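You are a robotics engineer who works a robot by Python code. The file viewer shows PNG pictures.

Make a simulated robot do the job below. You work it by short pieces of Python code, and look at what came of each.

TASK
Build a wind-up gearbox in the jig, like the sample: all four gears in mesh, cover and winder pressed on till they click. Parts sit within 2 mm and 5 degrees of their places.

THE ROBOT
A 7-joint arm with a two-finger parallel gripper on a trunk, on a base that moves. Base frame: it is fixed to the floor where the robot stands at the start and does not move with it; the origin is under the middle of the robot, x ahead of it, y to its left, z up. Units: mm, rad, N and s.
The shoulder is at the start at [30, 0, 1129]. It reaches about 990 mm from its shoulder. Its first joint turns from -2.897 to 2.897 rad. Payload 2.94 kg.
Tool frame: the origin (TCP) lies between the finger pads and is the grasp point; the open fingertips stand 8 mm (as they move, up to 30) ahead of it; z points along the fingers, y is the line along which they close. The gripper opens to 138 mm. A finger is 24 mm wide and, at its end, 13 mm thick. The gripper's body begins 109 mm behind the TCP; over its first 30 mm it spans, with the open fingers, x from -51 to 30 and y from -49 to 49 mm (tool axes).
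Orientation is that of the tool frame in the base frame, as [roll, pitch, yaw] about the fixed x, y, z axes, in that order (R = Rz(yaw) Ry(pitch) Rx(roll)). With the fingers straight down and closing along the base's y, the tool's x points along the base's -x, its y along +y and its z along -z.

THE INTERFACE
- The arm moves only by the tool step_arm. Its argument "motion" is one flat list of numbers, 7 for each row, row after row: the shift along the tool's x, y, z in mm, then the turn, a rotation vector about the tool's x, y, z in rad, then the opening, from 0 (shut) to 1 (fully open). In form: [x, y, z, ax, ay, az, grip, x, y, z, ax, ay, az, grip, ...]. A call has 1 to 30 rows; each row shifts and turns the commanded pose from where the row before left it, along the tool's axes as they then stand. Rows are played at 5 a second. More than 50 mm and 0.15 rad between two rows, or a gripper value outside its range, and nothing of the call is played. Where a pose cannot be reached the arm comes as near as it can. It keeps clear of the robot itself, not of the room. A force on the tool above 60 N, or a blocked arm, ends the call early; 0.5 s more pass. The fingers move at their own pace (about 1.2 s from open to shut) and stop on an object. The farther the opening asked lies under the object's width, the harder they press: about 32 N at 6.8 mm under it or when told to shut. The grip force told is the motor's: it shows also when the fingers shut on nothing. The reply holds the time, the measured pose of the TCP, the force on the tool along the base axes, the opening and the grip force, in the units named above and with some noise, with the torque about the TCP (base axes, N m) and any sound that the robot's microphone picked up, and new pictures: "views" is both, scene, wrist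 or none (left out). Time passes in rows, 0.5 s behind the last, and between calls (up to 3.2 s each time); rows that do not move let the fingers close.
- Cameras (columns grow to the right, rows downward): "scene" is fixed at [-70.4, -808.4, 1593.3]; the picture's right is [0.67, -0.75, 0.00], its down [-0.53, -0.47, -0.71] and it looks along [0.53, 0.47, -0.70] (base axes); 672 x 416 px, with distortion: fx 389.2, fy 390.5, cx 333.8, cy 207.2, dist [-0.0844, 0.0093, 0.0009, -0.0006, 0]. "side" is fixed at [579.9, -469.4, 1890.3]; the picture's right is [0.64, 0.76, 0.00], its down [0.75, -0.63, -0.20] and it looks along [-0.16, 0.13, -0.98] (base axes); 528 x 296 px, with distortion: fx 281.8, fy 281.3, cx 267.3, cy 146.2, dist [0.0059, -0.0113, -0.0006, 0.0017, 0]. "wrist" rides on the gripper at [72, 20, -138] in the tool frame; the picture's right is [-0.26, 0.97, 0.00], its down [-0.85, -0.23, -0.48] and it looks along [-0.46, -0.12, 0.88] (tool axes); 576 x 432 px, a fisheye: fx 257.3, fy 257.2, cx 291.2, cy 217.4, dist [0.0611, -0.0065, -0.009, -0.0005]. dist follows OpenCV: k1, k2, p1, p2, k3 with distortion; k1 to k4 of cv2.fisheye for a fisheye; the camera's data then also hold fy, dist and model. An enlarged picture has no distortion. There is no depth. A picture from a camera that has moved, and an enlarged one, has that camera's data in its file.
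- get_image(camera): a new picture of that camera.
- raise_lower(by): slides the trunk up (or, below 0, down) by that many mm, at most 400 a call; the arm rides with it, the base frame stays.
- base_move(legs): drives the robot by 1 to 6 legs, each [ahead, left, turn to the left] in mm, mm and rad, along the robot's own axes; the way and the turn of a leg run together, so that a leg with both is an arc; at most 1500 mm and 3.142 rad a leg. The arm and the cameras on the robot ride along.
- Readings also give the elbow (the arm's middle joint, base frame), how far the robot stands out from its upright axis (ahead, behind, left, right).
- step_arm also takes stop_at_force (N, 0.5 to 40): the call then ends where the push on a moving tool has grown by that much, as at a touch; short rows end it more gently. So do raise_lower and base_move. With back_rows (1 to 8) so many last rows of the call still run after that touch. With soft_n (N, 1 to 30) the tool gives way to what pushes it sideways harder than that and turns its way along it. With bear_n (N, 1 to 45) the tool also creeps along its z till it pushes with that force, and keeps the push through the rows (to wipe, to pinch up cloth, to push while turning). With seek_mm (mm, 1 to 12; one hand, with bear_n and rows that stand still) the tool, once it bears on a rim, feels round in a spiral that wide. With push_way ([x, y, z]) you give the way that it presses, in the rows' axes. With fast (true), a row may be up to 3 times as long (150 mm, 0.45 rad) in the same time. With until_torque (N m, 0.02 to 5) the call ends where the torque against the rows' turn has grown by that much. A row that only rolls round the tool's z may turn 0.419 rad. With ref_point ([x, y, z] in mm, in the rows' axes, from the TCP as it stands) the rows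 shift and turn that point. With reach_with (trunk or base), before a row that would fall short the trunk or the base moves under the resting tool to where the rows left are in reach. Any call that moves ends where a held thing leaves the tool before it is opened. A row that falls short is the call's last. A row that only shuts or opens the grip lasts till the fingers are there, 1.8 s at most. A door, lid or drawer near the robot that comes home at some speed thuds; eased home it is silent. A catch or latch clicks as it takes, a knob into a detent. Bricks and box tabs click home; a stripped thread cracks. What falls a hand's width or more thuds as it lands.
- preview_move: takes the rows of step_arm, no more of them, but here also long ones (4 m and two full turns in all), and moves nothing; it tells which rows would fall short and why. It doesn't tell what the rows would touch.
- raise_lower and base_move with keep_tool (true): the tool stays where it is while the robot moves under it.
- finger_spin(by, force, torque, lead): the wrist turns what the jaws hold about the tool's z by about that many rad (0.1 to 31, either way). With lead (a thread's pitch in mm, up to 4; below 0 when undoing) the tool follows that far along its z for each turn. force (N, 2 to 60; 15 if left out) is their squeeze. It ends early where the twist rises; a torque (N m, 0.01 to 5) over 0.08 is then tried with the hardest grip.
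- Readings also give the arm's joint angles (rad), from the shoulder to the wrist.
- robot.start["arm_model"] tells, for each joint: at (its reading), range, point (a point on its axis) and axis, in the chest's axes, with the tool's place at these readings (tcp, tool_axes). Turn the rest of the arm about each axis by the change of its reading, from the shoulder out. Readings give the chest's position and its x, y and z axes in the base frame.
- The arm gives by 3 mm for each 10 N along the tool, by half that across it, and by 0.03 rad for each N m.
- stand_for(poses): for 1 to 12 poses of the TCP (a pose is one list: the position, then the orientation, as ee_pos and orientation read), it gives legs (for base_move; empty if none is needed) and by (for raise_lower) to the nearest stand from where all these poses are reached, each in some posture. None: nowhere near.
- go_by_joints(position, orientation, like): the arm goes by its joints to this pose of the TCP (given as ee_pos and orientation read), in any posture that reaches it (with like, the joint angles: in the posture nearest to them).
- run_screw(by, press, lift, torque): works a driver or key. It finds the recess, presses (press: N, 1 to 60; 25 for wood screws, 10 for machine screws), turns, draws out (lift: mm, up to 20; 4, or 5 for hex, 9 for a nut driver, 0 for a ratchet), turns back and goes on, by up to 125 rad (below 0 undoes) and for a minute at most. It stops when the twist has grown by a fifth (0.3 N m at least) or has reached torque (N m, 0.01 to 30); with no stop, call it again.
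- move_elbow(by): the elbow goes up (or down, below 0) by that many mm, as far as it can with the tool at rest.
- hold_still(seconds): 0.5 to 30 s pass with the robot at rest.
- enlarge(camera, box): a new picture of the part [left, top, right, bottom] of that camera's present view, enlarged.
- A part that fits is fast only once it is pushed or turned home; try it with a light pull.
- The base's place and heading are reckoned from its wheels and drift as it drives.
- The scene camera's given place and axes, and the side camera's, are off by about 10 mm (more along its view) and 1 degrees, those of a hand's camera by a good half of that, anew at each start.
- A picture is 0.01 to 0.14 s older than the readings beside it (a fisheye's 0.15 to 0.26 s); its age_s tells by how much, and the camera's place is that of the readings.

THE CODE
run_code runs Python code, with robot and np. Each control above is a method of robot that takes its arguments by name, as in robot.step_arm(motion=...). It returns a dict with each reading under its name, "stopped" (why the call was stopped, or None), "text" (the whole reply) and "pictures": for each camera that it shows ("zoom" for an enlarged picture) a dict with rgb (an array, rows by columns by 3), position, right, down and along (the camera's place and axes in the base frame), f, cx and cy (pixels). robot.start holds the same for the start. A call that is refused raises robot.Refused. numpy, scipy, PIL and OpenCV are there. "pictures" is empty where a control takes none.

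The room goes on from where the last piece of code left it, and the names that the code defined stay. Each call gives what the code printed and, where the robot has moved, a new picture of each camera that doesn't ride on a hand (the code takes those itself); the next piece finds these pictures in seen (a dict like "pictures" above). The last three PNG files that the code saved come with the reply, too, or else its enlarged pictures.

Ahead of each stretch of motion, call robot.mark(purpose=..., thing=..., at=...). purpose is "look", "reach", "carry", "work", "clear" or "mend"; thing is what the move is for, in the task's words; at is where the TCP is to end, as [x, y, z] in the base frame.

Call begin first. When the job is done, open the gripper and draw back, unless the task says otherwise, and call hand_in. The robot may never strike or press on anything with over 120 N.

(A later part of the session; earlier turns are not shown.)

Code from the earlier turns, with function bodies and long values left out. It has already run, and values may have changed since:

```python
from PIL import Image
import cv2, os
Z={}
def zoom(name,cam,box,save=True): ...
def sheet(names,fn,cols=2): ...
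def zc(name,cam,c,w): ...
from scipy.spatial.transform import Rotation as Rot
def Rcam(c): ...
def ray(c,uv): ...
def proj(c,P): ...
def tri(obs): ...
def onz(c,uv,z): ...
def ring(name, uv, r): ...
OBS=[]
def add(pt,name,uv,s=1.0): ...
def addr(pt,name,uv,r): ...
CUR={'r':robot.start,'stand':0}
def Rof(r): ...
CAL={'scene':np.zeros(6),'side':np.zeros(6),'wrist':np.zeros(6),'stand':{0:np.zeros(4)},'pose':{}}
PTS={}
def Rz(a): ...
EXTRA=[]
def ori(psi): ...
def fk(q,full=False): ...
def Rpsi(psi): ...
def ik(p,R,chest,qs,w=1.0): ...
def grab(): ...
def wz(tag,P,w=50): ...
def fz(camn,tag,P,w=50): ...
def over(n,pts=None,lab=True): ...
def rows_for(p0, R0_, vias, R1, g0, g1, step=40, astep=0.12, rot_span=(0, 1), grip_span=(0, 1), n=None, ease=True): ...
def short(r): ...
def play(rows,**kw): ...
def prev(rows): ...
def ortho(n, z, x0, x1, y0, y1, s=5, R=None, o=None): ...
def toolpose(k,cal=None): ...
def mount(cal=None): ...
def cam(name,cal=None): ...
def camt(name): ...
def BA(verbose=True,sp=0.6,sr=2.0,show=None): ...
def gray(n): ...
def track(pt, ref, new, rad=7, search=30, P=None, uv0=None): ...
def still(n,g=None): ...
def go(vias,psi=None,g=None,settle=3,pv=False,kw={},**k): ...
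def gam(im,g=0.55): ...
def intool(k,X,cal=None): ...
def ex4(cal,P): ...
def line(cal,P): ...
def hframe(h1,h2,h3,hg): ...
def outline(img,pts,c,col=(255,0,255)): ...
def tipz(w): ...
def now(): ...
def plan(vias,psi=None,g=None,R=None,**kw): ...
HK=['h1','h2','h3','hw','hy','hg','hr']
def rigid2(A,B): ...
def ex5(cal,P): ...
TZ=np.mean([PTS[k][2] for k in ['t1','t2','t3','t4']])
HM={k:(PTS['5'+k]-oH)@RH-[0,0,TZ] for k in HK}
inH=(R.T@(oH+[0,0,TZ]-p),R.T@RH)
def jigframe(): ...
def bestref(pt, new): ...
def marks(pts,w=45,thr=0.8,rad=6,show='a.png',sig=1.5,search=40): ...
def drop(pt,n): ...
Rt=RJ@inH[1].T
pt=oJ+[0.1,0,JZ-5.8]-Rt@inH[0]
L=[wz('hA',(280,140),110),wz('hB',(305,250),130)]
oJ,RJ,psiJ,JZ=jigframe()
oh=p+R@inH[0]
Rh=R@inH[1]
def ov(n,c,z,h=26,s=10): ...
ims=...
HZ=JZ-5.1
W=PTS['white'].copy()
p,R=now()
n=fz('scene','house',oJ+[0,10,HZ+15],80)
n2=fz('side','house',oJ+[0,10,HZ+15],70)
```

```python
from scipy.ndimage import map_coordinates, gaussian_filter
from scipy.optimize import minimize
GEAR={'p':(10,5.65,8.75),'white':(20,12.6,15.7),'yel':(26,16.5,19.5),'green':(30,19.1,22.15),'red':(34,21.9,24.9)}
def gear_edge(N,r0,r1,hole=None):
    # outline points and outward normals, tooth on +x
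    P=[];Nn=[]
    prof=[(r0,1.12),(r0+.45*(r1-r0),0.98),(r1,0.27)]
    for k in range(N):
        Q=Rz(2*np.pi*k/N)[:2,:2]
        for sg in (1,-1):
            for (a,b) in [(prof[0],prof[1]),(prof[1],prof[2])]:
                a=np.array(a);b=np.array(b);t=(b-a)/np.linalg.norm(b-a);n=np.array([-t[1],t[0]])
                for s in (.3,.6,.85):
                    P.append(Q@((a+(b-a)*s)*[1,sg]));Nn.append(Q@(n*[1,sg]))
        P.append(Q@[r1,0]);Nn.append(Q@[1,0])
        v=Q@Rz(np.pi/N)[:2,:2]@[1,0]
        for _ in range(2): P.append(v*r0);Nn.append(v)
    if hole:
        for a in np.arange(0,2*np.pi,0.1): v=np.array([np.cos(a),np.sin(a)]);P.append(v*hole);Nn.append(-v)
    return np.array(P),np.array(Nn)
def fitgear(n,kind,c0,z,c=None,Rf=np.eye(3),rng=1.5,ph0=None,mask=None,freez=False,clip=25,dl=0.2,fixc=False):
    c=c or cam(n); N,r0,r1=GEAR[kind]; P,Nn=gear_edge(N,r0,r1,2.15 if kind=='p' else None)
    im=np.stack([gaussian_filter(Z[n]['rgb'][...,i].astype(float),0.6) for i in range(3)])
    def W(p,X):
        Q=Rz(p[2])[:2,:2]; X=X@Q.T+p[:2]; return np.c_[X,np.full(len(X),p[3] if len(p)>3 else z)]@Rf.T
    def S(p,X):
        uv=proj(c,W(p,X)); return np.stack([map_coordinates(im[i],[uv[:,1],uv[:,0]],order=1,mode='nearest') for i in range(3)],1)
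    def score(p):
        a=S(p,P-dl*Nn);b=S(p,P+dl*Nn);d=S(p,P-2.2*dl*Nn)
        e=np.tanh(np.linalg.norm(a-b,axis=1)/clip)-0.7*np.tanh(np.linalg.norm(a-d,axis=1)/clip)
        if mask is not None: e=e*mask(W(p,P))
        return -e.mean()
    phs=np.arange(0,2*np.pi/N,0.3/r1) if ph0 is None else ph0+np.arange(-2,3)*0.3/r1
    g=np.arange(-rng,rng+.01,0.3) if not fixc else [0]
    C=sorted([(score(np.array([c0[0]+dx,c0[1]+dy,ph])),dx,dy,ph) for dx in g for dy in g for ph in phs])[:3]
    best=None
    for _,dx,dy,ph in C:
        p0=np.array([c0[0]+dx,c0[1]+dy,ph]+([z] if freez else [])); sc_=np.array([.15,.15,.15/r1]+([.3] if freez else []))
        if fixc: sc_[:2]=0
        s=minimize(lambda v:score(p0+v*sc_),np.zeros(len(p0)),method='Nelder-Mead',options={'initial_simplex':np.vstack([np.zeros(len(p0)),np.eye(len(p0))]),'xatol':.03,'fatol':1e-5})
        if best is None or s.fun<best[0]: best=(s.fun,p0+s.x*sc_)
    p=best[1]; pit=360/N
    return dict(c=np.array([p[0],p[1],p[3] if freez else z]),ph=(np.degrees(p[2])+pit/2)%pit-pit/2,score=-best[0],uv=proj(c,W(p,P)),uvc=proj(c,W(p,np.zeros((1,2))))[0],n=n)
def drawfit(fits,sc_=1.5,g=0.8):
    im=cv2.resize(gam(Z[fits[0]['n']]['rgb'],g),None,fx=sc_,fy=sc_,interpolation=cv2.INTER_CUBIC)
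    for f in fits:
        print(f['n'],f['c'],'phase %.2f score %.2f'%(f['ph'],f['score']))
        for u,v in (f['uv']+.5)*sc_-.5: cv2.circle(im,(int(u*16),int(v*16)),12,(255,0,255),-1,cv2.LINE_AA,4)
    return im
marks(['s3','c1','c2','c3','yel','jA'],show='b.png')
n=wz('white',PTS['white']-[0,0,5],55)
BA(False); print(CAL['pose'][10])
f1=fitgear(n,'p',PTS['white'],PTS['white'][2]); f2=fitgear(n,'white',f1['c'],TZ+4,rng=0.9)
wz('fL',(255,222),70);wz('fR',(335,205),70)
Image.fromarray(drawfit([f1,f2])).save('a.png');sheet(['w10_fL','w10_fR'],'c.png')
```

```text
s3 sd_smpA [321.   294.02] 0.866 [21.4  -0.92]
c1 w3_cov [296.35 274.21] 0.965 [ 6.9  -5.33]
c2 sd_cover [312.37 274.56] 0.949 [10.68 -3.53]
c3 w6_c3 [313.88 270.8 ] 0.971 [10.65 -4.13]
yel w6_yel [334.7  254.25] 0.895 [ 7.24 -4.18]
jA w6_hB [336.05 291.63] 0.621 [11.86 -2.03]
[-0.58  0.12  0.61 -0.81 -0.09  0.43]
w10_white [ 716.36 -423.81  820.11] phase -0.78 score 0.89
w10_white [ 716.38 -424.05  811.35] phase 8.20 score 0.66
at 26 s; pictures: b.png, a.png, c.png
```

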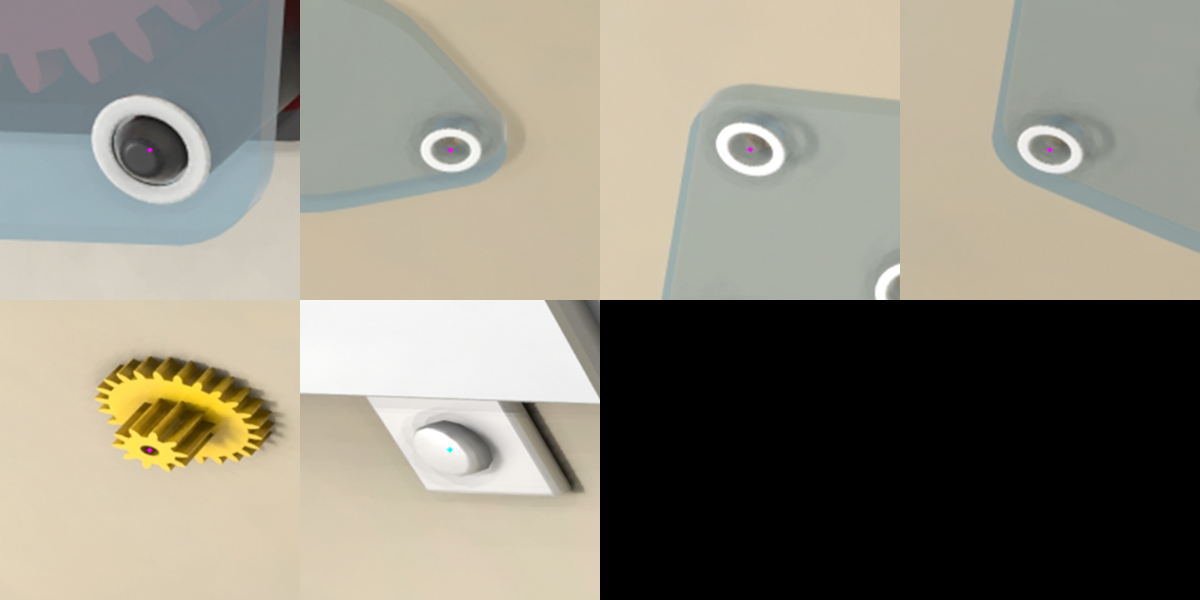

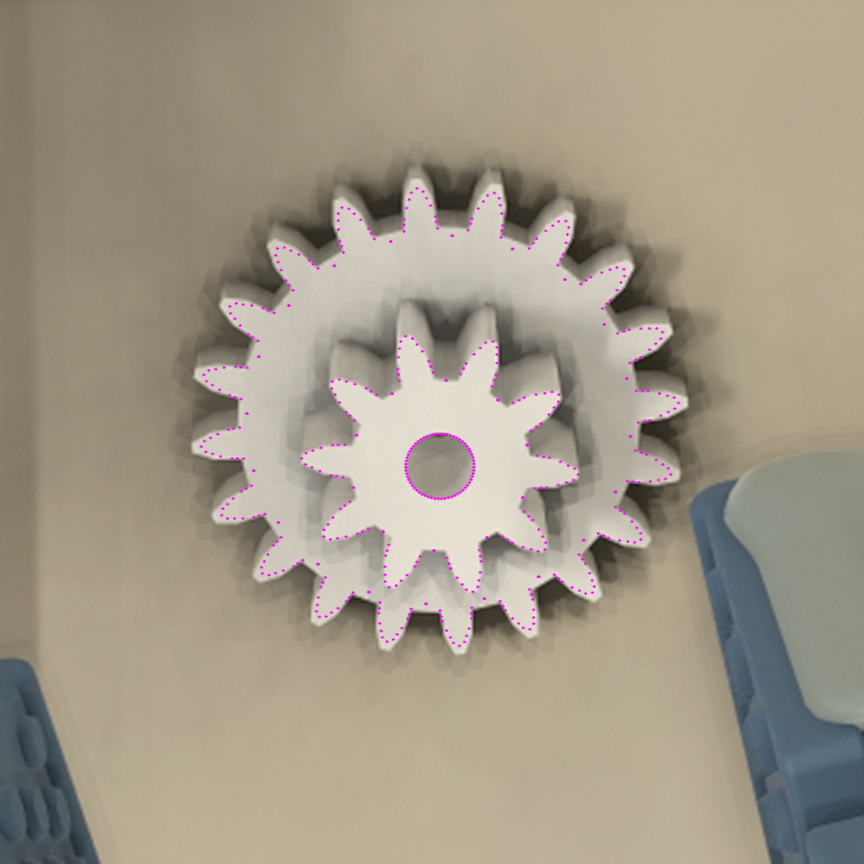

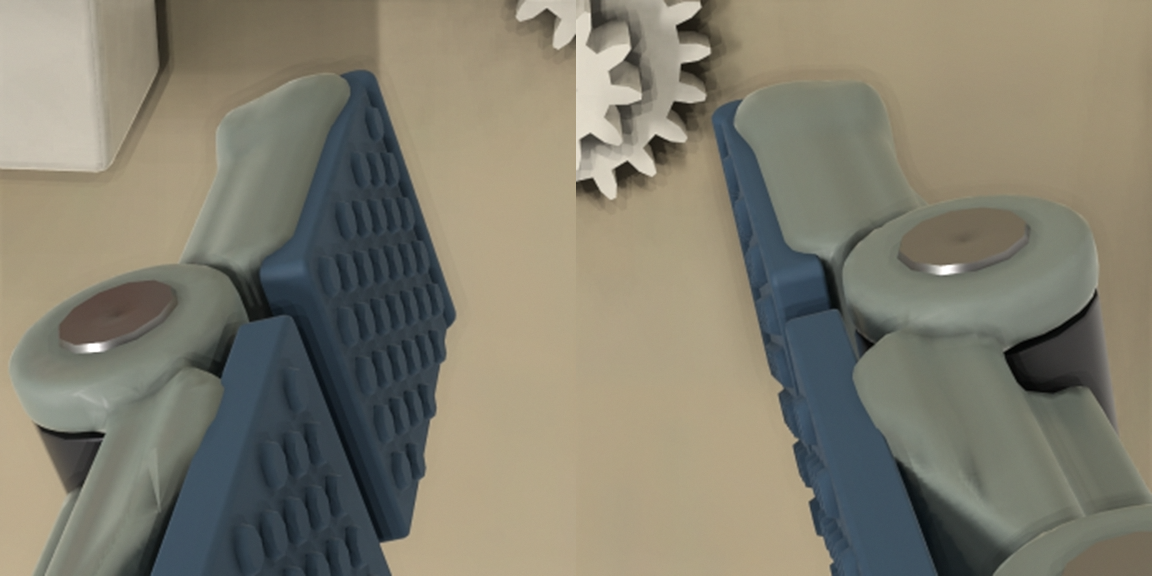

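```python
def onx(n,uv,x):
    o,d=ray(camt(n),uv); return o+d*(x-o[0])/d[0]
print('w76',onx('w4_fL',(74,290),13.85),onx('w4_fR',(434,245),13.85),onx('w4_fL',(350,59),12),onx('w4_fR',(139,143),12))
print('w35',onx('w10_fL',(118,316),13.85),onx('w10_fR',(388,240),13.85),onx('w10_fL',(374,71),12),onx('w10_fR',(136,110),12),tipz(34.9),tipz(16))
add('white','w10_white',f1['uvc'],1); BA(False)
TZ=np.mean([PTS[k][2] for k in ['t1','t2','t3','t4']]); W=PTS['white'].copy(); print(W,TZ,[PTS[k][2] for k in ['yel','green']])
f1=fitgear('w10_white','p',W,W[2]); print(f1['c'],f1['ph'])
print(now())
```

```text
w76 [ 13.85 -52.12 -18.89] [ 13.85  52.5  -18.75] [ 12.   -38.95  18.62] [12.   38.84 18.42]
w35 [ 13.85 -31.08 -16.53] [ 13.85  31.37 -16.37] [ 12.   -17.68  21.18] [12.   17.71 21.57] 20.45279087608116 19.05897170332147
[ 716.53 -423.71  820.14] 806.6261024149342 [np.float64(820.0853345789336), np.float64(820.10020057051)]
[ 716.5  -423.73  820.14] -0.8010024451023341
(array([ 715.08, -428.6 ,  878.53]), array([[-0.3 ,  0.95, -0.  ],
       [ 0.95,  0.3 ,  0.  ],
       [ 0.  , -0.  , -1.  ]]))
at 26 s; pictures: none, as the robot has not moved
```

```python
def tipz(w): return 18.8+np.sqrt(63.06**2-(w/2+14.2-36.1)**2)-60.85
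tgt=[W[0],W[1],W[2]-5.8+tipz(16)]
robot.mark(purpose='reach',thing='white gear',at=tgt)
rows=plan([tgt],psi=107.2,g=0.21,step=14)
rows+=still(1,0.21)+[[0,0,0,0,0,0,0.06]]+still(2,0.06)
play(rows); grab()
Image.fromarray(Z['w%d_full'%CUR['pose']]['rgb']).resize((1152,864)).save('w.png')
marks(['s3','c1','c2','c3','yel'],show=None)
BA(False); print(CAL['pose'][CUR['pose']],now()[0]-tgt)
n=wz('white',W-[0,0,4],60)
f1=fitgear(n,'p',W,W[2],rng=2.1)
Image.fromarray(drawfit([f1])).save('a.png'); print(intool(CUR['pose'],f1['c']))
```

```text
t 28.3 p [ 716.2 -419.9  832.6] psi 107.37 zax [-3.   4.3] F [0.6, 0.0, 0.1] M [0.07, -0.02, -0.03] w 16.8 ff 26.6 q [-0.01  1.22 -0.67  0.98  0.7   1.15  0.68] stopped None
   > mean force: [0.25, 0.03, -0.01]
   > joints allow a turn about the tool's z of: [2.443, -4.189]
s3 w10_s3 [310.56 264.39] 0.957 [  5.6  -15.65]
c1 w10_c1 [290.98 266.  ] 0.991 [ 0.64 -9.33]
c2 w10_c2 [309.16 261.88] 0.989 [ 1.58 -9.  ]
c3 w10_c3 [311.93 258.11] 0.991 [ 1.62 -8.8 ]
yel w10_yel [336.06 246.14] 0.993 [ 0.7  -4.45]
[-0.05 -0.48  0.49 -0.43 -0.25  0.45] [-0.38  3.33 -0.71]
w11_white [ 717.24 -423.74  820.14] phase -0.83 score 0.57
[-3.6   0.06 12.93]
at 28 s; pictures: scene, side, w.png, a.png
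```

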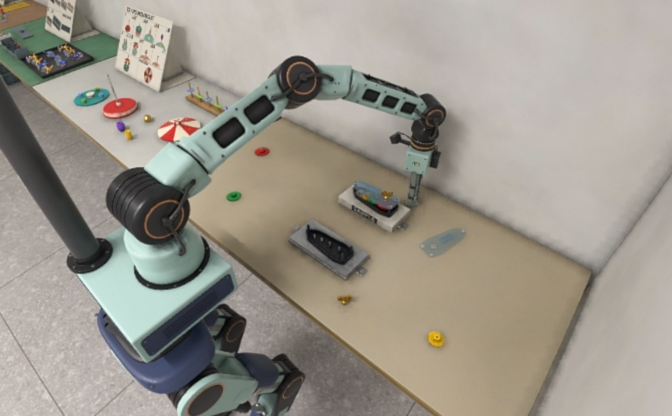

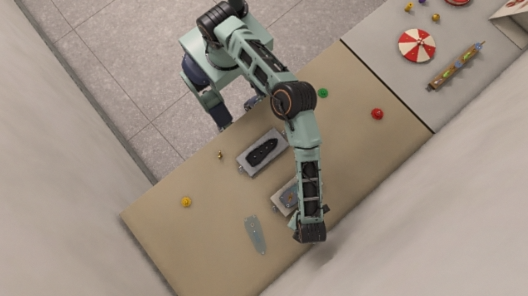

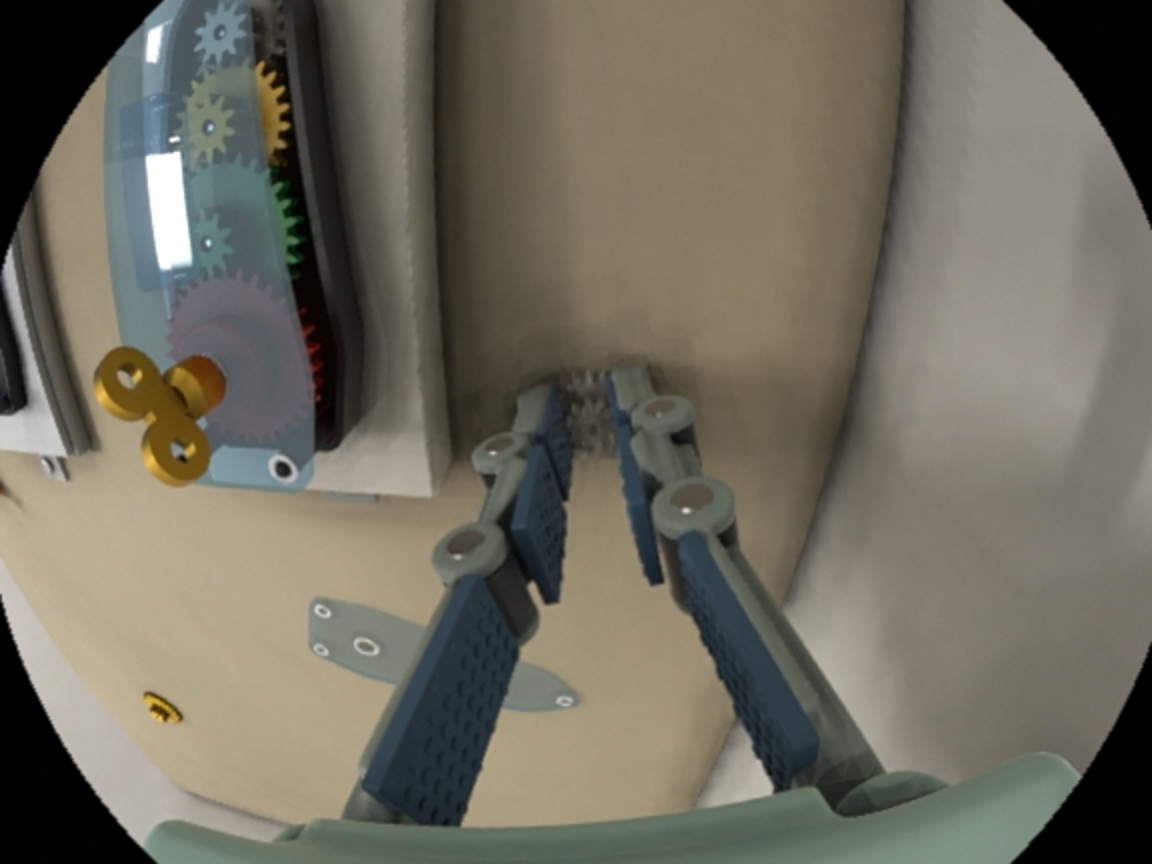

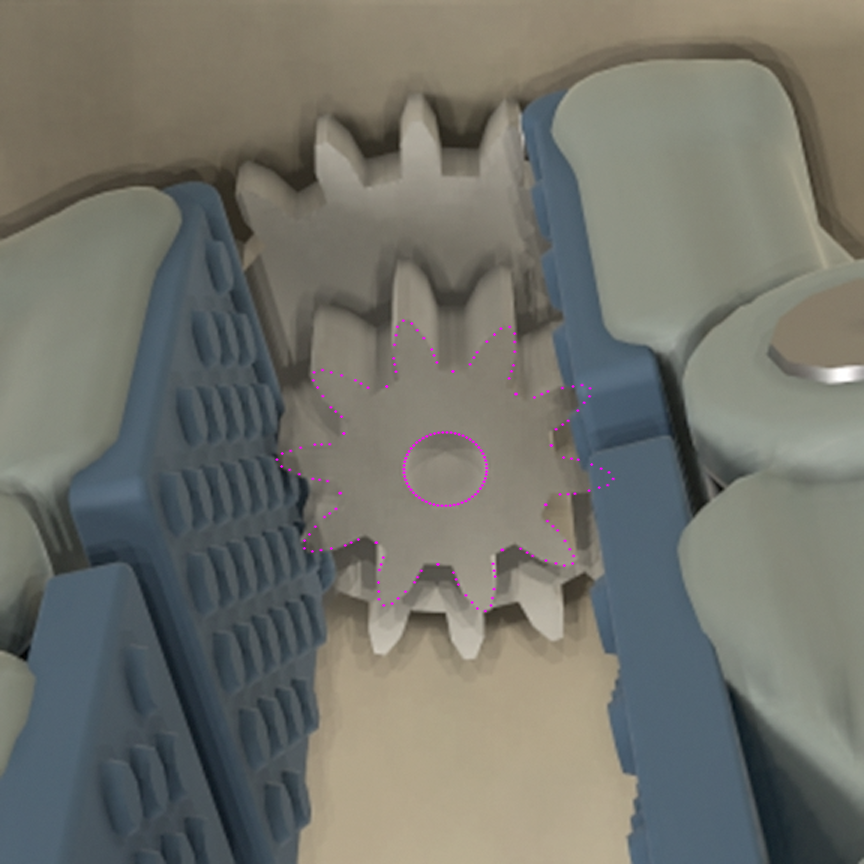

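```python
inG=intool(CUR['pose'],f1['c']); GH=13.4
CMD=[x.copy() for x in now()]; LOG=[]
_play=play
def play(rows,**kw):
    r=_play(rows,**kw)
    if r['stopped'] or any(k in kw for k in('bear_n','soft_n','seek_mm')):
        CMD[0]=np.array(r['ee_pos'],float); CMD[1]=Rof(r)
    else:
        for w in rows:
            CMD[0]=CMD[0]+CMD[1]@np.array(w[:3]); CMD[1]=CMD[1]@Rot.from_rotvec(w[3:6]).as_matrix()
        print('   e',np.array(r['ee_pos'])-CMD[0],1000*Rot.from_matrix(Rof(r)@CMD[1].T).as_rotvec())
    LOG.append((CUR['pose'],CMD[0].copy(),CMD[1].copy(),rows,kw))
    return r
oJ,RJ,psiJ,JZ=jigframe(); HZ=JZ-5.1
pin=oJ+RJ@[HM['hw'][0],0,0]; Rt=Rpsi(psiJ)
pt=pin+[0,0,HZ+43+GH]-Rt@inG; print(pin,pt,JZ)
robot.mark(purpose='carry',thing='white gear',at=[pt[0],pt[1],pt[2]-34])
p,R=now()
go([[p[0],p[1],965],[pt[0],pt[1],965],pt],R=Rt,pv=True,step=45,rot_span=(0.15,0.8))
grab()
Image.fromarray(Z['w%d_full'%CUR['pose']]['rgb']).resize((1152,864)).save('w.png')
```

```text
[ 420.78 -305.49    0.  ] [ 420.69 -301.9   886.9 ] 822.6677874468927
15 rows: every row is in reach
t 31.4 p [ 421.3 -303.   885.1] psi 90.53 zax [ 6.7 -6.9] F [-0.8, 0.4, -0.1] M [-0.02, 0.01, 0.0] w 16.8 ff 26.2 q [-0.56  0.49 -0.84  2.33  0.7   0.57  0.74] stopped None
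   > mean force: [0.12, 0.42, -0.55]
   > joints allow a turn about the tool's z of: [2.618, -5.411]
   e [ 0.61 -1.1  -1.8 ] [-6.94 -6.65  0.87]
at 31 s; pictures: scene, side, w.png
```

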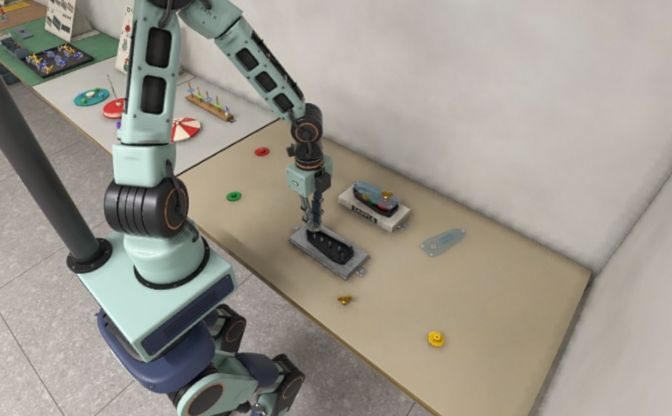

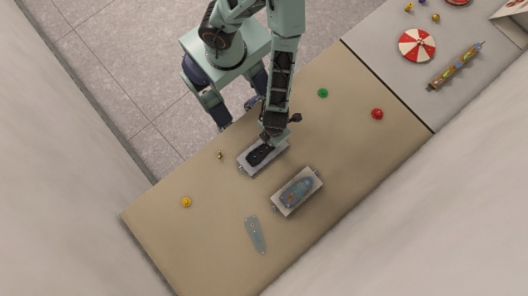

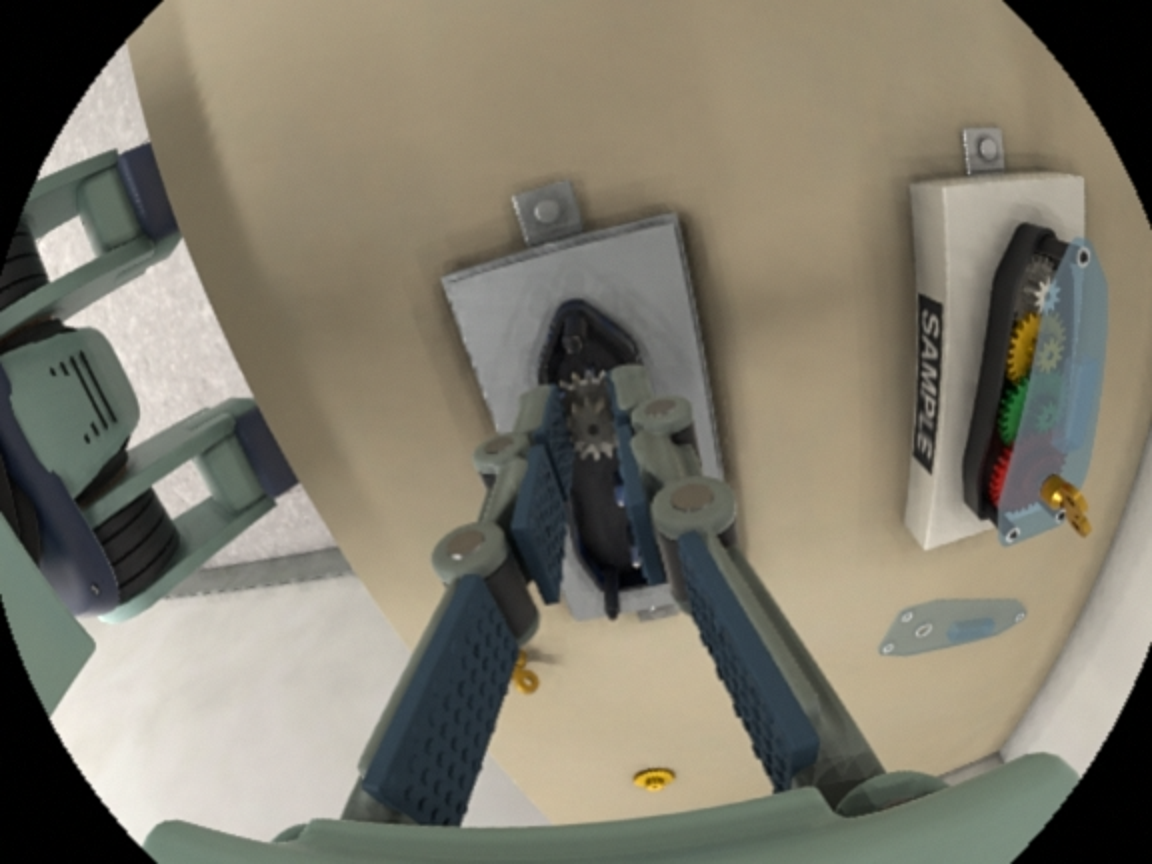

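```python
marks(['jB','pnB','pfB','pnA','jA','c0','c1','c3','yel','s1','s2','sB'],show='b.png')
BA(False); k=CUR['pose']; print(CAL['pose'][k])
oJ,RJ,psiJ,JZ=jigframe(); HZ=JZ-5.1
HP={h:oJ+RJ@HM[h]+[0,0,HZ] for h in HK}
L=[wz('h1',HP['h1'],50),wz('hB',(312,275),75),wz('white',(297,213),60)]
f1=fitgear(L[2],'p',inG,inG[2],c=camt(L[2]),rng=0.6); 
ims=[gam(over(n,HP),.55) for n in L[:2]]+[drawfit([f1],1)]
n=fz('scene','house',oJ+[0,10,HZ+25],70); ims.append(gam(over(n,HP),.7))
sheet(ims,'a.png')
gam_=lambda n:gam(Z[n]['rgb'],.55)
Image.fromarray(cv2.resize(np.hstack([gam_(L[0])[140:440,140:440],gam_(L[1])[0:300,150:450],gam_(L[1])[276:576,150:450]]),None,fx=1.6,fy=1.6,interpolation=cv2.INTER_CUBIC)).save('c.png')
```

```text
jB w6_jB [299.48 293.05] 0.891 [ 5.88 -5.41]
pnB w6_pnB [304.93 312.1 ] 0.772 [ 8.62 15.63]
pfB w6_pfB [291.25 315.43] 0.717 [12.17 16.37]
pnA w8_pnA [292.11 277.74] 0.961 [ 3.74 -3.01]
jA w7_hB [286.58 281.55] 0.749 [4.84 2.53]
c0 w6_c0 [268.79 268.18] 0.981 [9.78 2.56]
c1 w6_c1 [258.62 265.98] 0.987 [9.8  2.55]
c3 w6_c3 [270.73 267.98] 0.99 [8.85 2.41]
yel w6_yel [278.27 265.02] 0.995 [3.99 0.48]
s1 w3_smpB [250.22 310.97] 0.901 [11.69 -3.78]
s2 w6_s2 [267.01 272.56] 0.93 [11.04  1.34]
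sB w2_smpB [253.33 317.15] 0.91 [ 9.96 -6.55]
[-0.33 -0.29 -0.09  0.67  2.97 -0.54]
  w12_h1 h1 288.5 291.5
  w12_h1 hw 356.3 435.6
  w12_hB h2 513.7 493.6
  w12_hB h3 246.1 540.9
  w12_hB hg 273.8 106.1
  w12_hB hr 333.5 330.9
w12_white [-3.65  0.05 12.93] phase 0.22 score 0.65
  sc12_house h1 153.9 60.2
  sc12_house h2 573.4 265.4
  sc12_house h3 488.3 343.0
  sc12_house hw 216.3 151.7
  sc12_house hy 285.3 186.0
  sc12_house hg 364.2 224.3
  sc12_house hr 454.2 269.2
at 31 s; pictures: b.png, a.png, c.png
```

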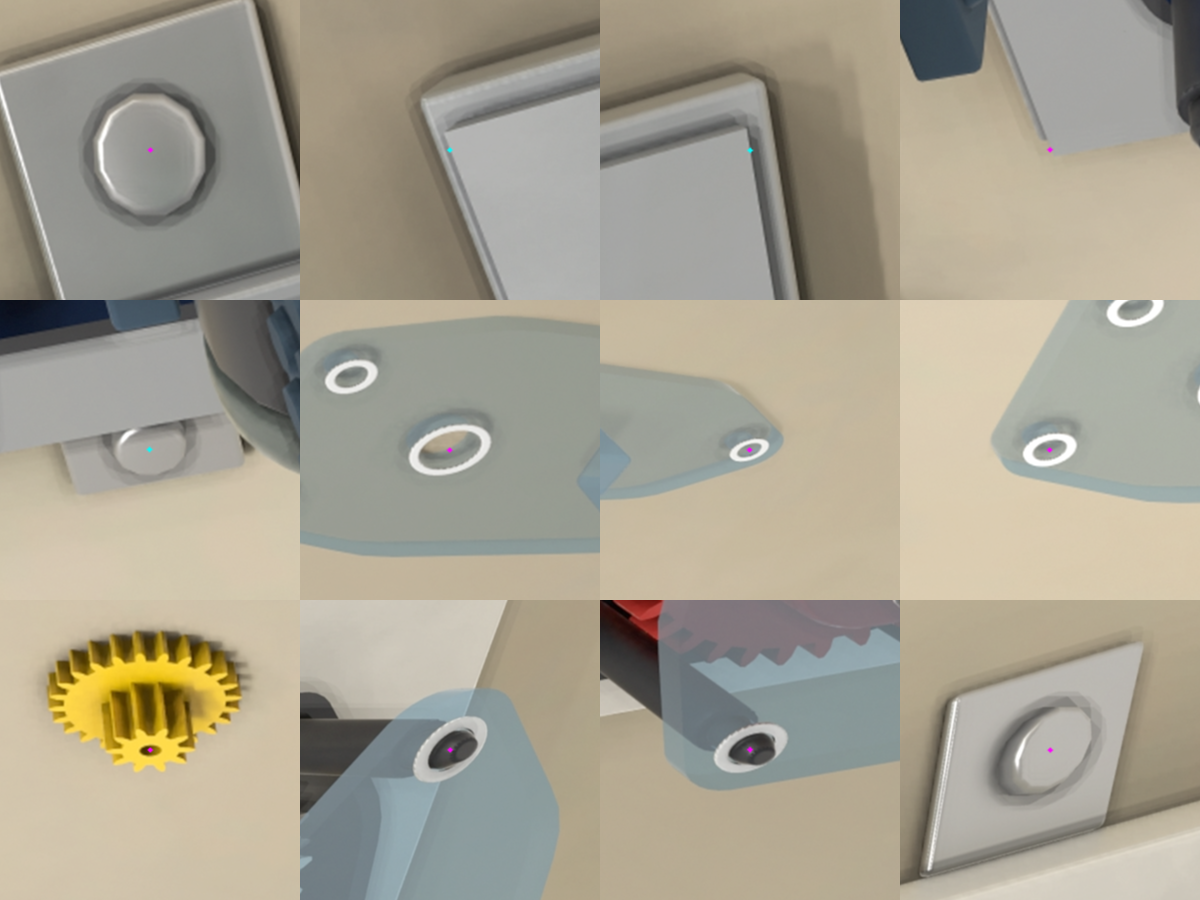

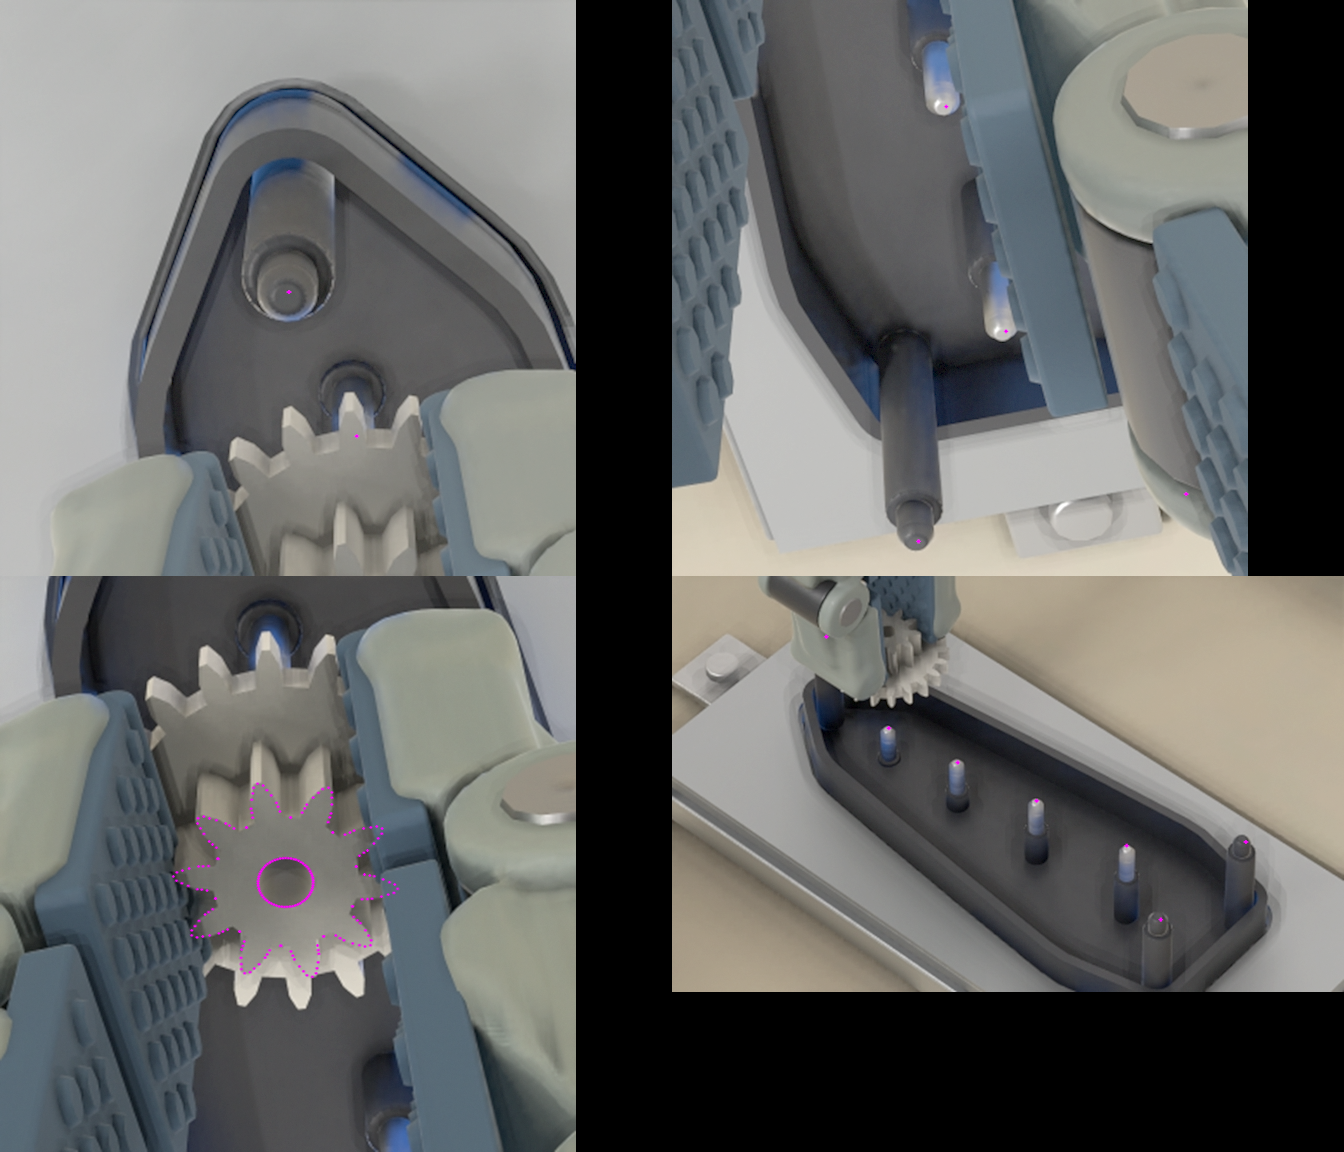

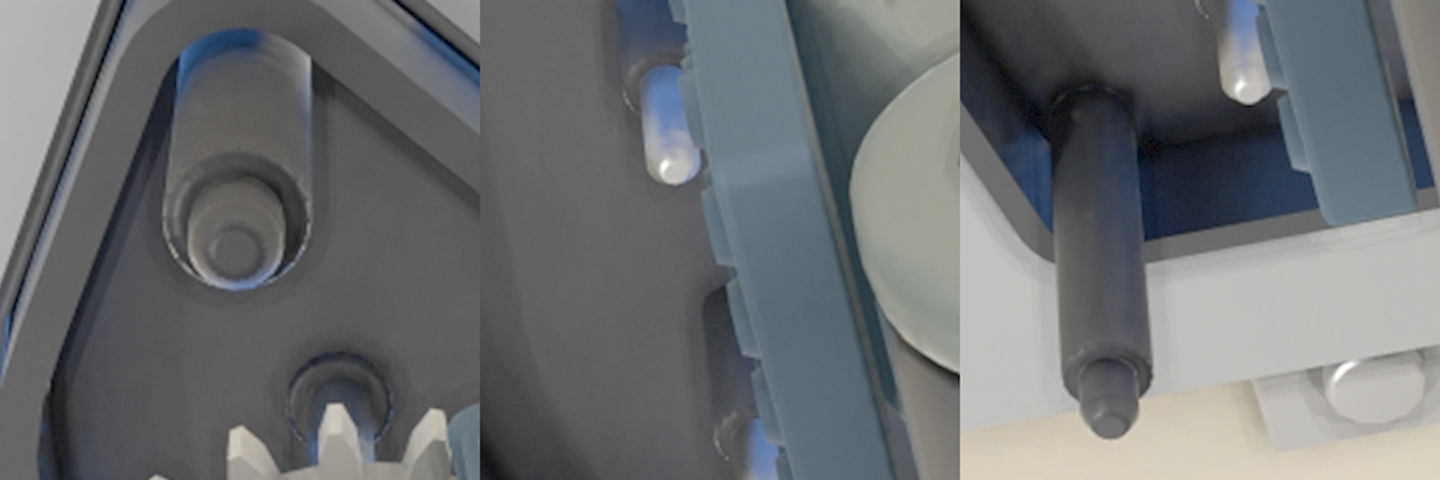

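```python
for h,n,uv in [('h1','w12_h1',(287.3,296)),('hg','w12_hB',(270.4,106.7)),('hr','w12_hB',(329.8,332.7)),('h3','w12_hB',(243.6,541.4))]: add('J'+h,n,uv,1)
add('pnB','w12_pnB',(305-3,312-20),2);add('pfB','w12_pfB',(291-4,315-23),2)
for h in HK: PTS['J'+h]=HP[h].copy()
# the fixed cameras' pictures of the seated housing, enlarged for picking
HPs={h:HP[h]+[-.4,0,0] for h in HK}
ims=[]
for n in ['sc10_house','sd10_house']:
    for h in HK:
        u,v=np.round(proj(cam(n),HPs[h])[0]).astype(int); print(n,h,u,v)
        im=cv2.resize(gam(Z[n]['rgb'],.55)[v-12:v+13,u-12:u+13],None,fx=8,fy=8,interpolation=cv2.INTER_CUBIC); cv2.circle(im,(100,100),2,(255,0,255),-1); ims.append(im)
sheet(ims,'a.png',7)
```

```text
sc10_house h1 175 58
sc10_house h2 542 237
sc10_house h3 467 305
sc10_house hw 230 138
sc10_house hy 290 168
sc10_house hg 359 201
sc10_house hr 438 240
sd10_house h1 362 57
sd10_house h2 182 249
sd10_house h3 139 197
sd10_house hw 328 93
sd10_house hy 290 122
sd10_house hg 248 155
sd10_house hr 201 193
at 31 s; pictures: a.png
```

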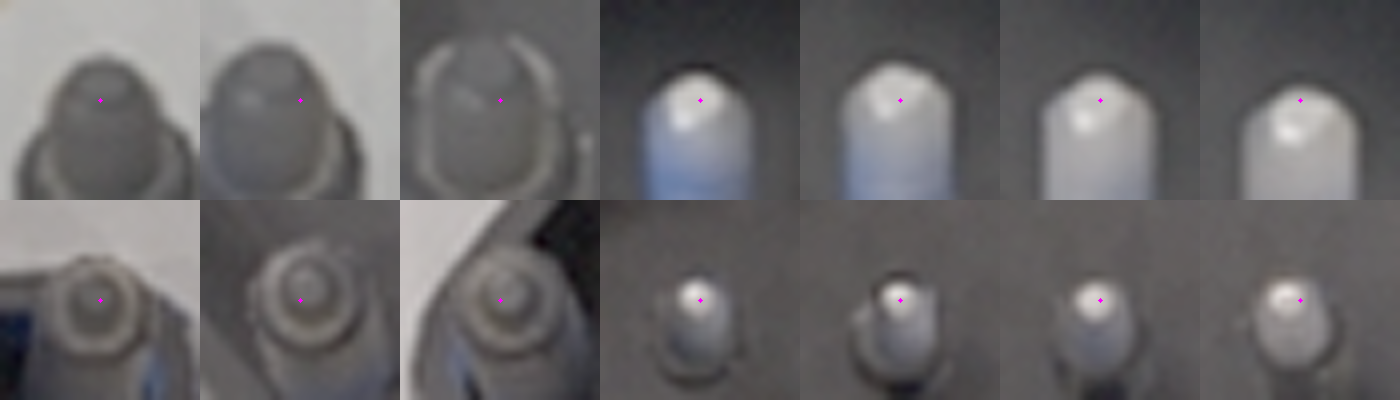

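```python
for n,D in [('sc10_house',dict(h1=(175.4,55.8),h2=(538.4,233),h3=(465.3,300),hw=(229.6,136.8),hy=(289.5,165.5),hg=(358.9,199.9),hr=(438.2,240.3))),
            ('sd10_house',dict(h1=(361.6,56.6),h2=(183.1,247.3),h3=(140.1,195.8),hw=(327.3,92.5),hy=(290,122),hg=(247.4,155),hr=(199.3,192.6)))]:
    for h,uv in D.items(): add('J'+h,n,uv,0.8)
OBS[:]=[(o[0],o[1],o[2],5.0) if (o[1] in('sc_house','sc5_hand','sd_house','w0_house')) else o for o in OBS]
def exJ(cal,P):
    A=np.array([P[k] for k in HK]);B=np.array([P['J'+k] for k in HK]); dz=B[:,2]-A[:,2]
    return np.concatenate([rigid2(A,B)[1].ravel(),dz-dz.mean()])/0.05
EXTRA[:]=[ex4,ex5,exJ]
BA(show=['J'+h for h in HK])
TZ=np.mean([PTS[k][2] for k in ['t1','t2','t3','t4']])
oH,RH,psiH=hframe(*[PTS['5'+k] for k in ['h1','h2','h3','hg']])
HM={k:(PTS['5'+k]-oH)@RH-[0,0,TZ] for k in HK}; print(TZ,HM)
oS,RS,psiS=hframe(*[PTS['J'+k] for k in ['h1','h2','h3','hg']]); HZ=PTS['Jhg'][2]-HM['hg'][2]; oJ,RJ,psiJ,JZ=jigframe(); print(oS-oJ,psiS,psiJ,HZ,JZ)
f0=fitgear('w11_white','p',PTS['white'],PTS['white'][2],rng=1.2); inG=intool(11,f0['c']); print(inG)
p,R=now(); gb=p+R@(inG+[0,0,GH]); print('gear bottom - pin tip',gb-PTS['Jhw'])
```

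```text
cost 68.1 n 386
scene [ -4.86  -4.6    8.56 -20.76  -7.04  -8.39] +- [1.17 3.22 3.31 0.94 1.03 0.86]
side [ -2.21   3.29 -14.64   0.48  -7.49   7.75] +- [1.81 2.03 4.43 1.69 1.64 1.07]
wrist [-0.26 -2.22  2.33 -5.15  6.24  8.47] +- [0.27 0.19 4.36 0.87 0.94 1.11]
pose 0 [-0.   -0.   -0.1   1.19 -0.35  0.03]
pose 1 [ 0.15 -0.02 -0.42  2.16  1.02 -0.82]
pose 2 [-3.14 -1.94 -0.07 -2.86  1.72 -7.77]
pose 3 [-0.45  0.37 -0.55 -0.87  0.58  0.97]
pose 4 [ 0.36  0.53 -0.41  0.12  0.62  0.8 ]
pose 5 [-0.   -0.22  0.25  0.32 -0.26  0.17]
pose 6 [ 0.42 -0.42  0.48 -1.38 -0.95  0.45]
pose 7 [ 0.13 -0.06  0.07  1.37 -0.16 -0.93]
pose 8 [ 0.21  0.18 -1.04  0.01  0.28 -1.1 ]
pose 10 [-0.28  0.37  0.7  -0.28 -0.19  0.07]
pose 11 [ 0.02 -0.44  0.46 -0.52 -0.59  0.49]
pose 12 [-0.38 -0.27 -0.04  0.76  2.95 -0.35]
Jh1 [ 420.35 -283.57  856.02] [0.28 0.31 4.36]
Jh2 [ 438.2  -415.31  856.07] [0.33 0.39 4.36]
Jh3 [ 404.31 -415.32  856.05] [0.33 0.4  4.36]
Jhg [ 420.87 -359.18  843.84] [0.3  0.35 4.36]
Jhr [ 421.17 -390.45  848.8 ] [0.31 0.38 4.36]
Jhw [ 420.51 -305.45  833.97] [0.3  0.33 4.37]
Jhy [ 420.71 -330.86  838.88] [0.3  0.34 4.37]
  big hr w4_hB [-0.24  3.01]
806.9524950553839 {'h1': array([75.64,  0.01, 38.48]), 'h2': array([-56.23, -16.95,  38.52]), 'h3': array([-56.02,  16.96,  38.5 ]), 'hw': array([53.73, -0.02, 16.43]), 'hy': array([28.34, -0.04, 21.33]), 'hg': array([ 0. ,  0. , 26.3]), 'hr': array([-31.26,  -0.08,  31.26])}
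[-0.41  0.14  0.  ] 90.39594426162915 90.4720659209786 817.5403546028971 822.8077381434456
[-3.65  0.04 12.72]
gear bottom - pin tip [ 0.58 -1.63 24.99]
at 31 s; pictures: none, as the robot has not moved
```

```python
GH=13.3
inB=intool(11,f0['c']-[0,0,GH]); Rg=toolpose(11)[1].T   # gear axes in the tool frame
def level(psi):
    # tool orientation that holds the part level, with the tool's x at psi
    R=Rg.T; a=np.arctan2(R[1,0],R[0,0]); return Rz(np.radians(psi)-a)@R
Rt=level(90.5); pt=PTS['Jhw']+[0,-0.1,2.5]-Rt@inB
go([pt],R=Rt,step=8,settle=3)
def locate(pts=('jB','pnA','c0','c1','c3','yel','s1','s2','sB'),hp=(),show=None):
    marks([q for q in pts],show=show)
    k=CUR['pose']
    for h in hp:
        n=wz(h,PTS[h],45); ref=bestref(h,n); uv,mx,d=track(h,ref,n,rad=3,search=25); print(h,ref,uv,round(mx,2),d)
        if mx>0.85: add(h,n,uv,1.2)
    BA(False); print('pose corr',CAL['pose'][k])
locate(hp=('Jh1','Jh3','Jhr','Jhg'))
p,R=now(); print('gear bottom - pin tip',p+R@inB-PTS['Jhw'])
n=wz('white',(297,205),75); n2=fz('scene','pin',PTS['Jhw'],47)
sheet([gam(Z[n]['rgb'],.7),gam(Z[n2]['rgb'],.7)],'a.png')
```

```text
t 32.7 p [ 420.7 -301.5  862.8] psi 90.47 zax [-1.6 -0. ] F [-0.4, -0.3, 0.1] M [-0.01, 0.0, 0.03] w 16.8 ff 26.3 q [-0.48  0.54 -0.76  2.33  0.78  0.53  0.67] stopped None
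   > mean force: [0.16, 0.01, -0.46]
   > joints allow a turn about the tool's z of: [2.793, -5.411]
   e [ 0.56 -1.06 -1.55] [-10.52  -3.34   0.01]
jB w12_jB [300.94 287.72] 0.994 [ 7.81 -9.71]
pnA w8_pnA [291.16 273.57] 0.963 [ 2.6  -6.42]
c0 w12_c0 [259.62 260.8 ] 0.984 [ 3.61 -1.78]
c1 w12_c1 [246.34 258.77] 0.972 [ 2.5  -1.09]
c3 w7_c3 [262.24 260.4 ] 0.979 [ 3.73 -1.8 ]
yel w6_yel [275.32 260.61] 0.911 [ 1.5  -1.26]
s1 w12_s1 [434.07 515.73] 0.942 [ 2.59 -1.59]
s2 w12_s2 [254.7  264.93] 0.978 [ 6.04 -2.25]
sB w12_sB [242.97 319.95] 0.993 [ 5.48 -5.45]
Jh1 w12_h1 [297.75 279.16] 0.57 [  9.45 -11.34]
Jh3 w12_hB [288.45 271.06] 0.98 [ 5.48 -6.25]
Jhr w12_hB [286.82 273.75] 0.95 [ 5.45 -6.2 ]
Jhg w12_hB [290.14 276.27] 0.98 [ 6.35 -7.3 ]
pose corr [-0.6  -0.46  0.17  0.34  0.46  0.64]
gear bottom - pin tip [-0.47 -0.25  3.  ]
at 33 s; pictures: scene, side, a.png
```

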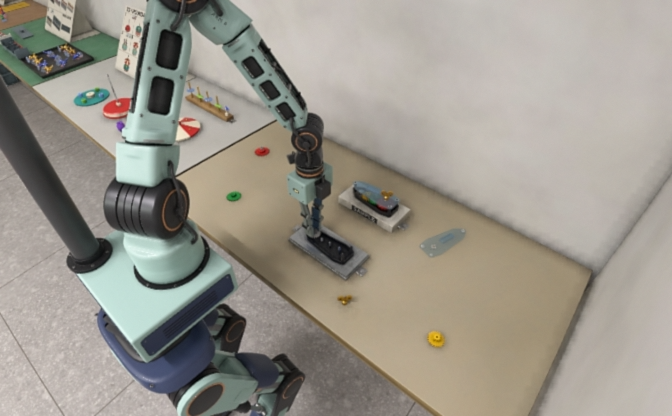

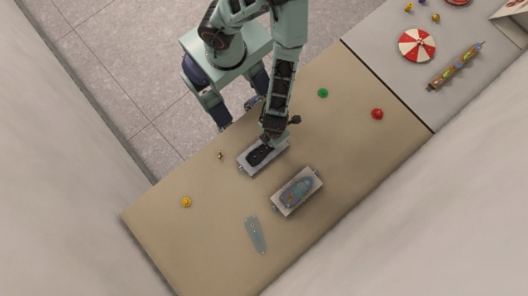

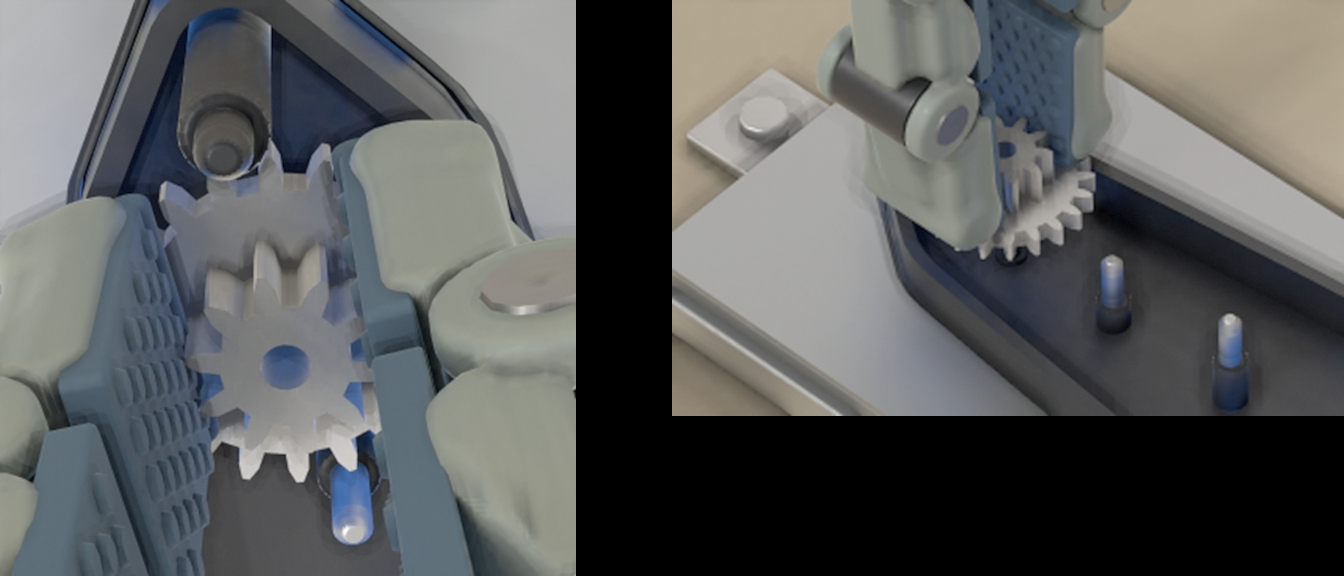

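```python
p,R=now(); d=PTS['Jhw']-(p+R@inB); g=CUR['g']
def wrow(R,d,g,rot=(0,0,0)): return list(R.T@np.array(d,float))+list(rot)+[g]
rows=[wrow(R,[d[0],d[1],-2],g)]+[wrow(R,[0,0,-1.75],g)]*4+still(3)
r=play(rows,stop_at_force=6)
locate(hp=('Jh3','Jhr','Jhg'))
p,R=now(); print('gear bottom - pin tip',p+R@inB-PTS['Jhw'])
n=wz('white',(297,205),75); n2=fz('scene','pin',PTS['Jhw'],47)
f1=fitgear(n,'p',inG,inG[2],c=camt(n),rng=0.6); print(f1['c'],inG)
sheet([gam(Z[n]['rgb'],.7),gam(Z[n2]['rgb'],.7)],'a.png')
```

```text
t 34.5 p [ 419.9 -300.1  854.1] psi 90.47 zax [-1.6 -0. ] F [0.2, -0.7, 0.0] M [0.0, 0.0, 0.0] w 16.8 ff 26.2 q [-0.47  0.57 -0.74  2.33  0.82  0.52  0.64] stopped None
   > mean force: [0.23, -0.28, -0.34]
   > joints allow a turn about the tool's z of: [2.793, -5.411]
   e [-0.69 -0.   -1.26] [-10.52  -3.34   0.01]
jB w13_jB [282.52 294.37] 0.99 [-9.59 -2.81]
pnA w13_pnA [280.97 276.03] 0.967 [-7.65 -2.01]
c0 w7_c0 [252.31 263.96] 0.97 [-1.98  2.57]
c1 w12_c1 [241.22 259.71] 0.966 [-0.61  1.44]
c3 w7_c3 [254.84 262.82] 0.987 [-2.03  2.55]
yel w7_yel [266.33 245.37] 0.714 [ -7.88 -32.04]
s1 outside
s2 w12_s2 [244.95 267.71] 0.961 [-0.99  2.33]
sB w12_sB [233.07 323.68] 0.978 [-1.31 -2.4 ]
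Jh3 w13_Jh3 [273.3  269.16] 1.0 [-8.55 -6.8 ]
Jhr w13_Jhr [272.77 270.42] 0.99 [-8.69 -8.32]
Jhg w13_Jhg [274.58 271.76] 0.99 [ -9.36 -10.28]
pose corr [ 0.6  -0.48  0.32  1.1   2.69  0.41]
gear bottom - pin tip [-0.07  1.05 -5.63]
[-3.9   0.03 12.72] [-3.65  0.04 12.72]
at 35 s; pictures: scene, side, a.png
```

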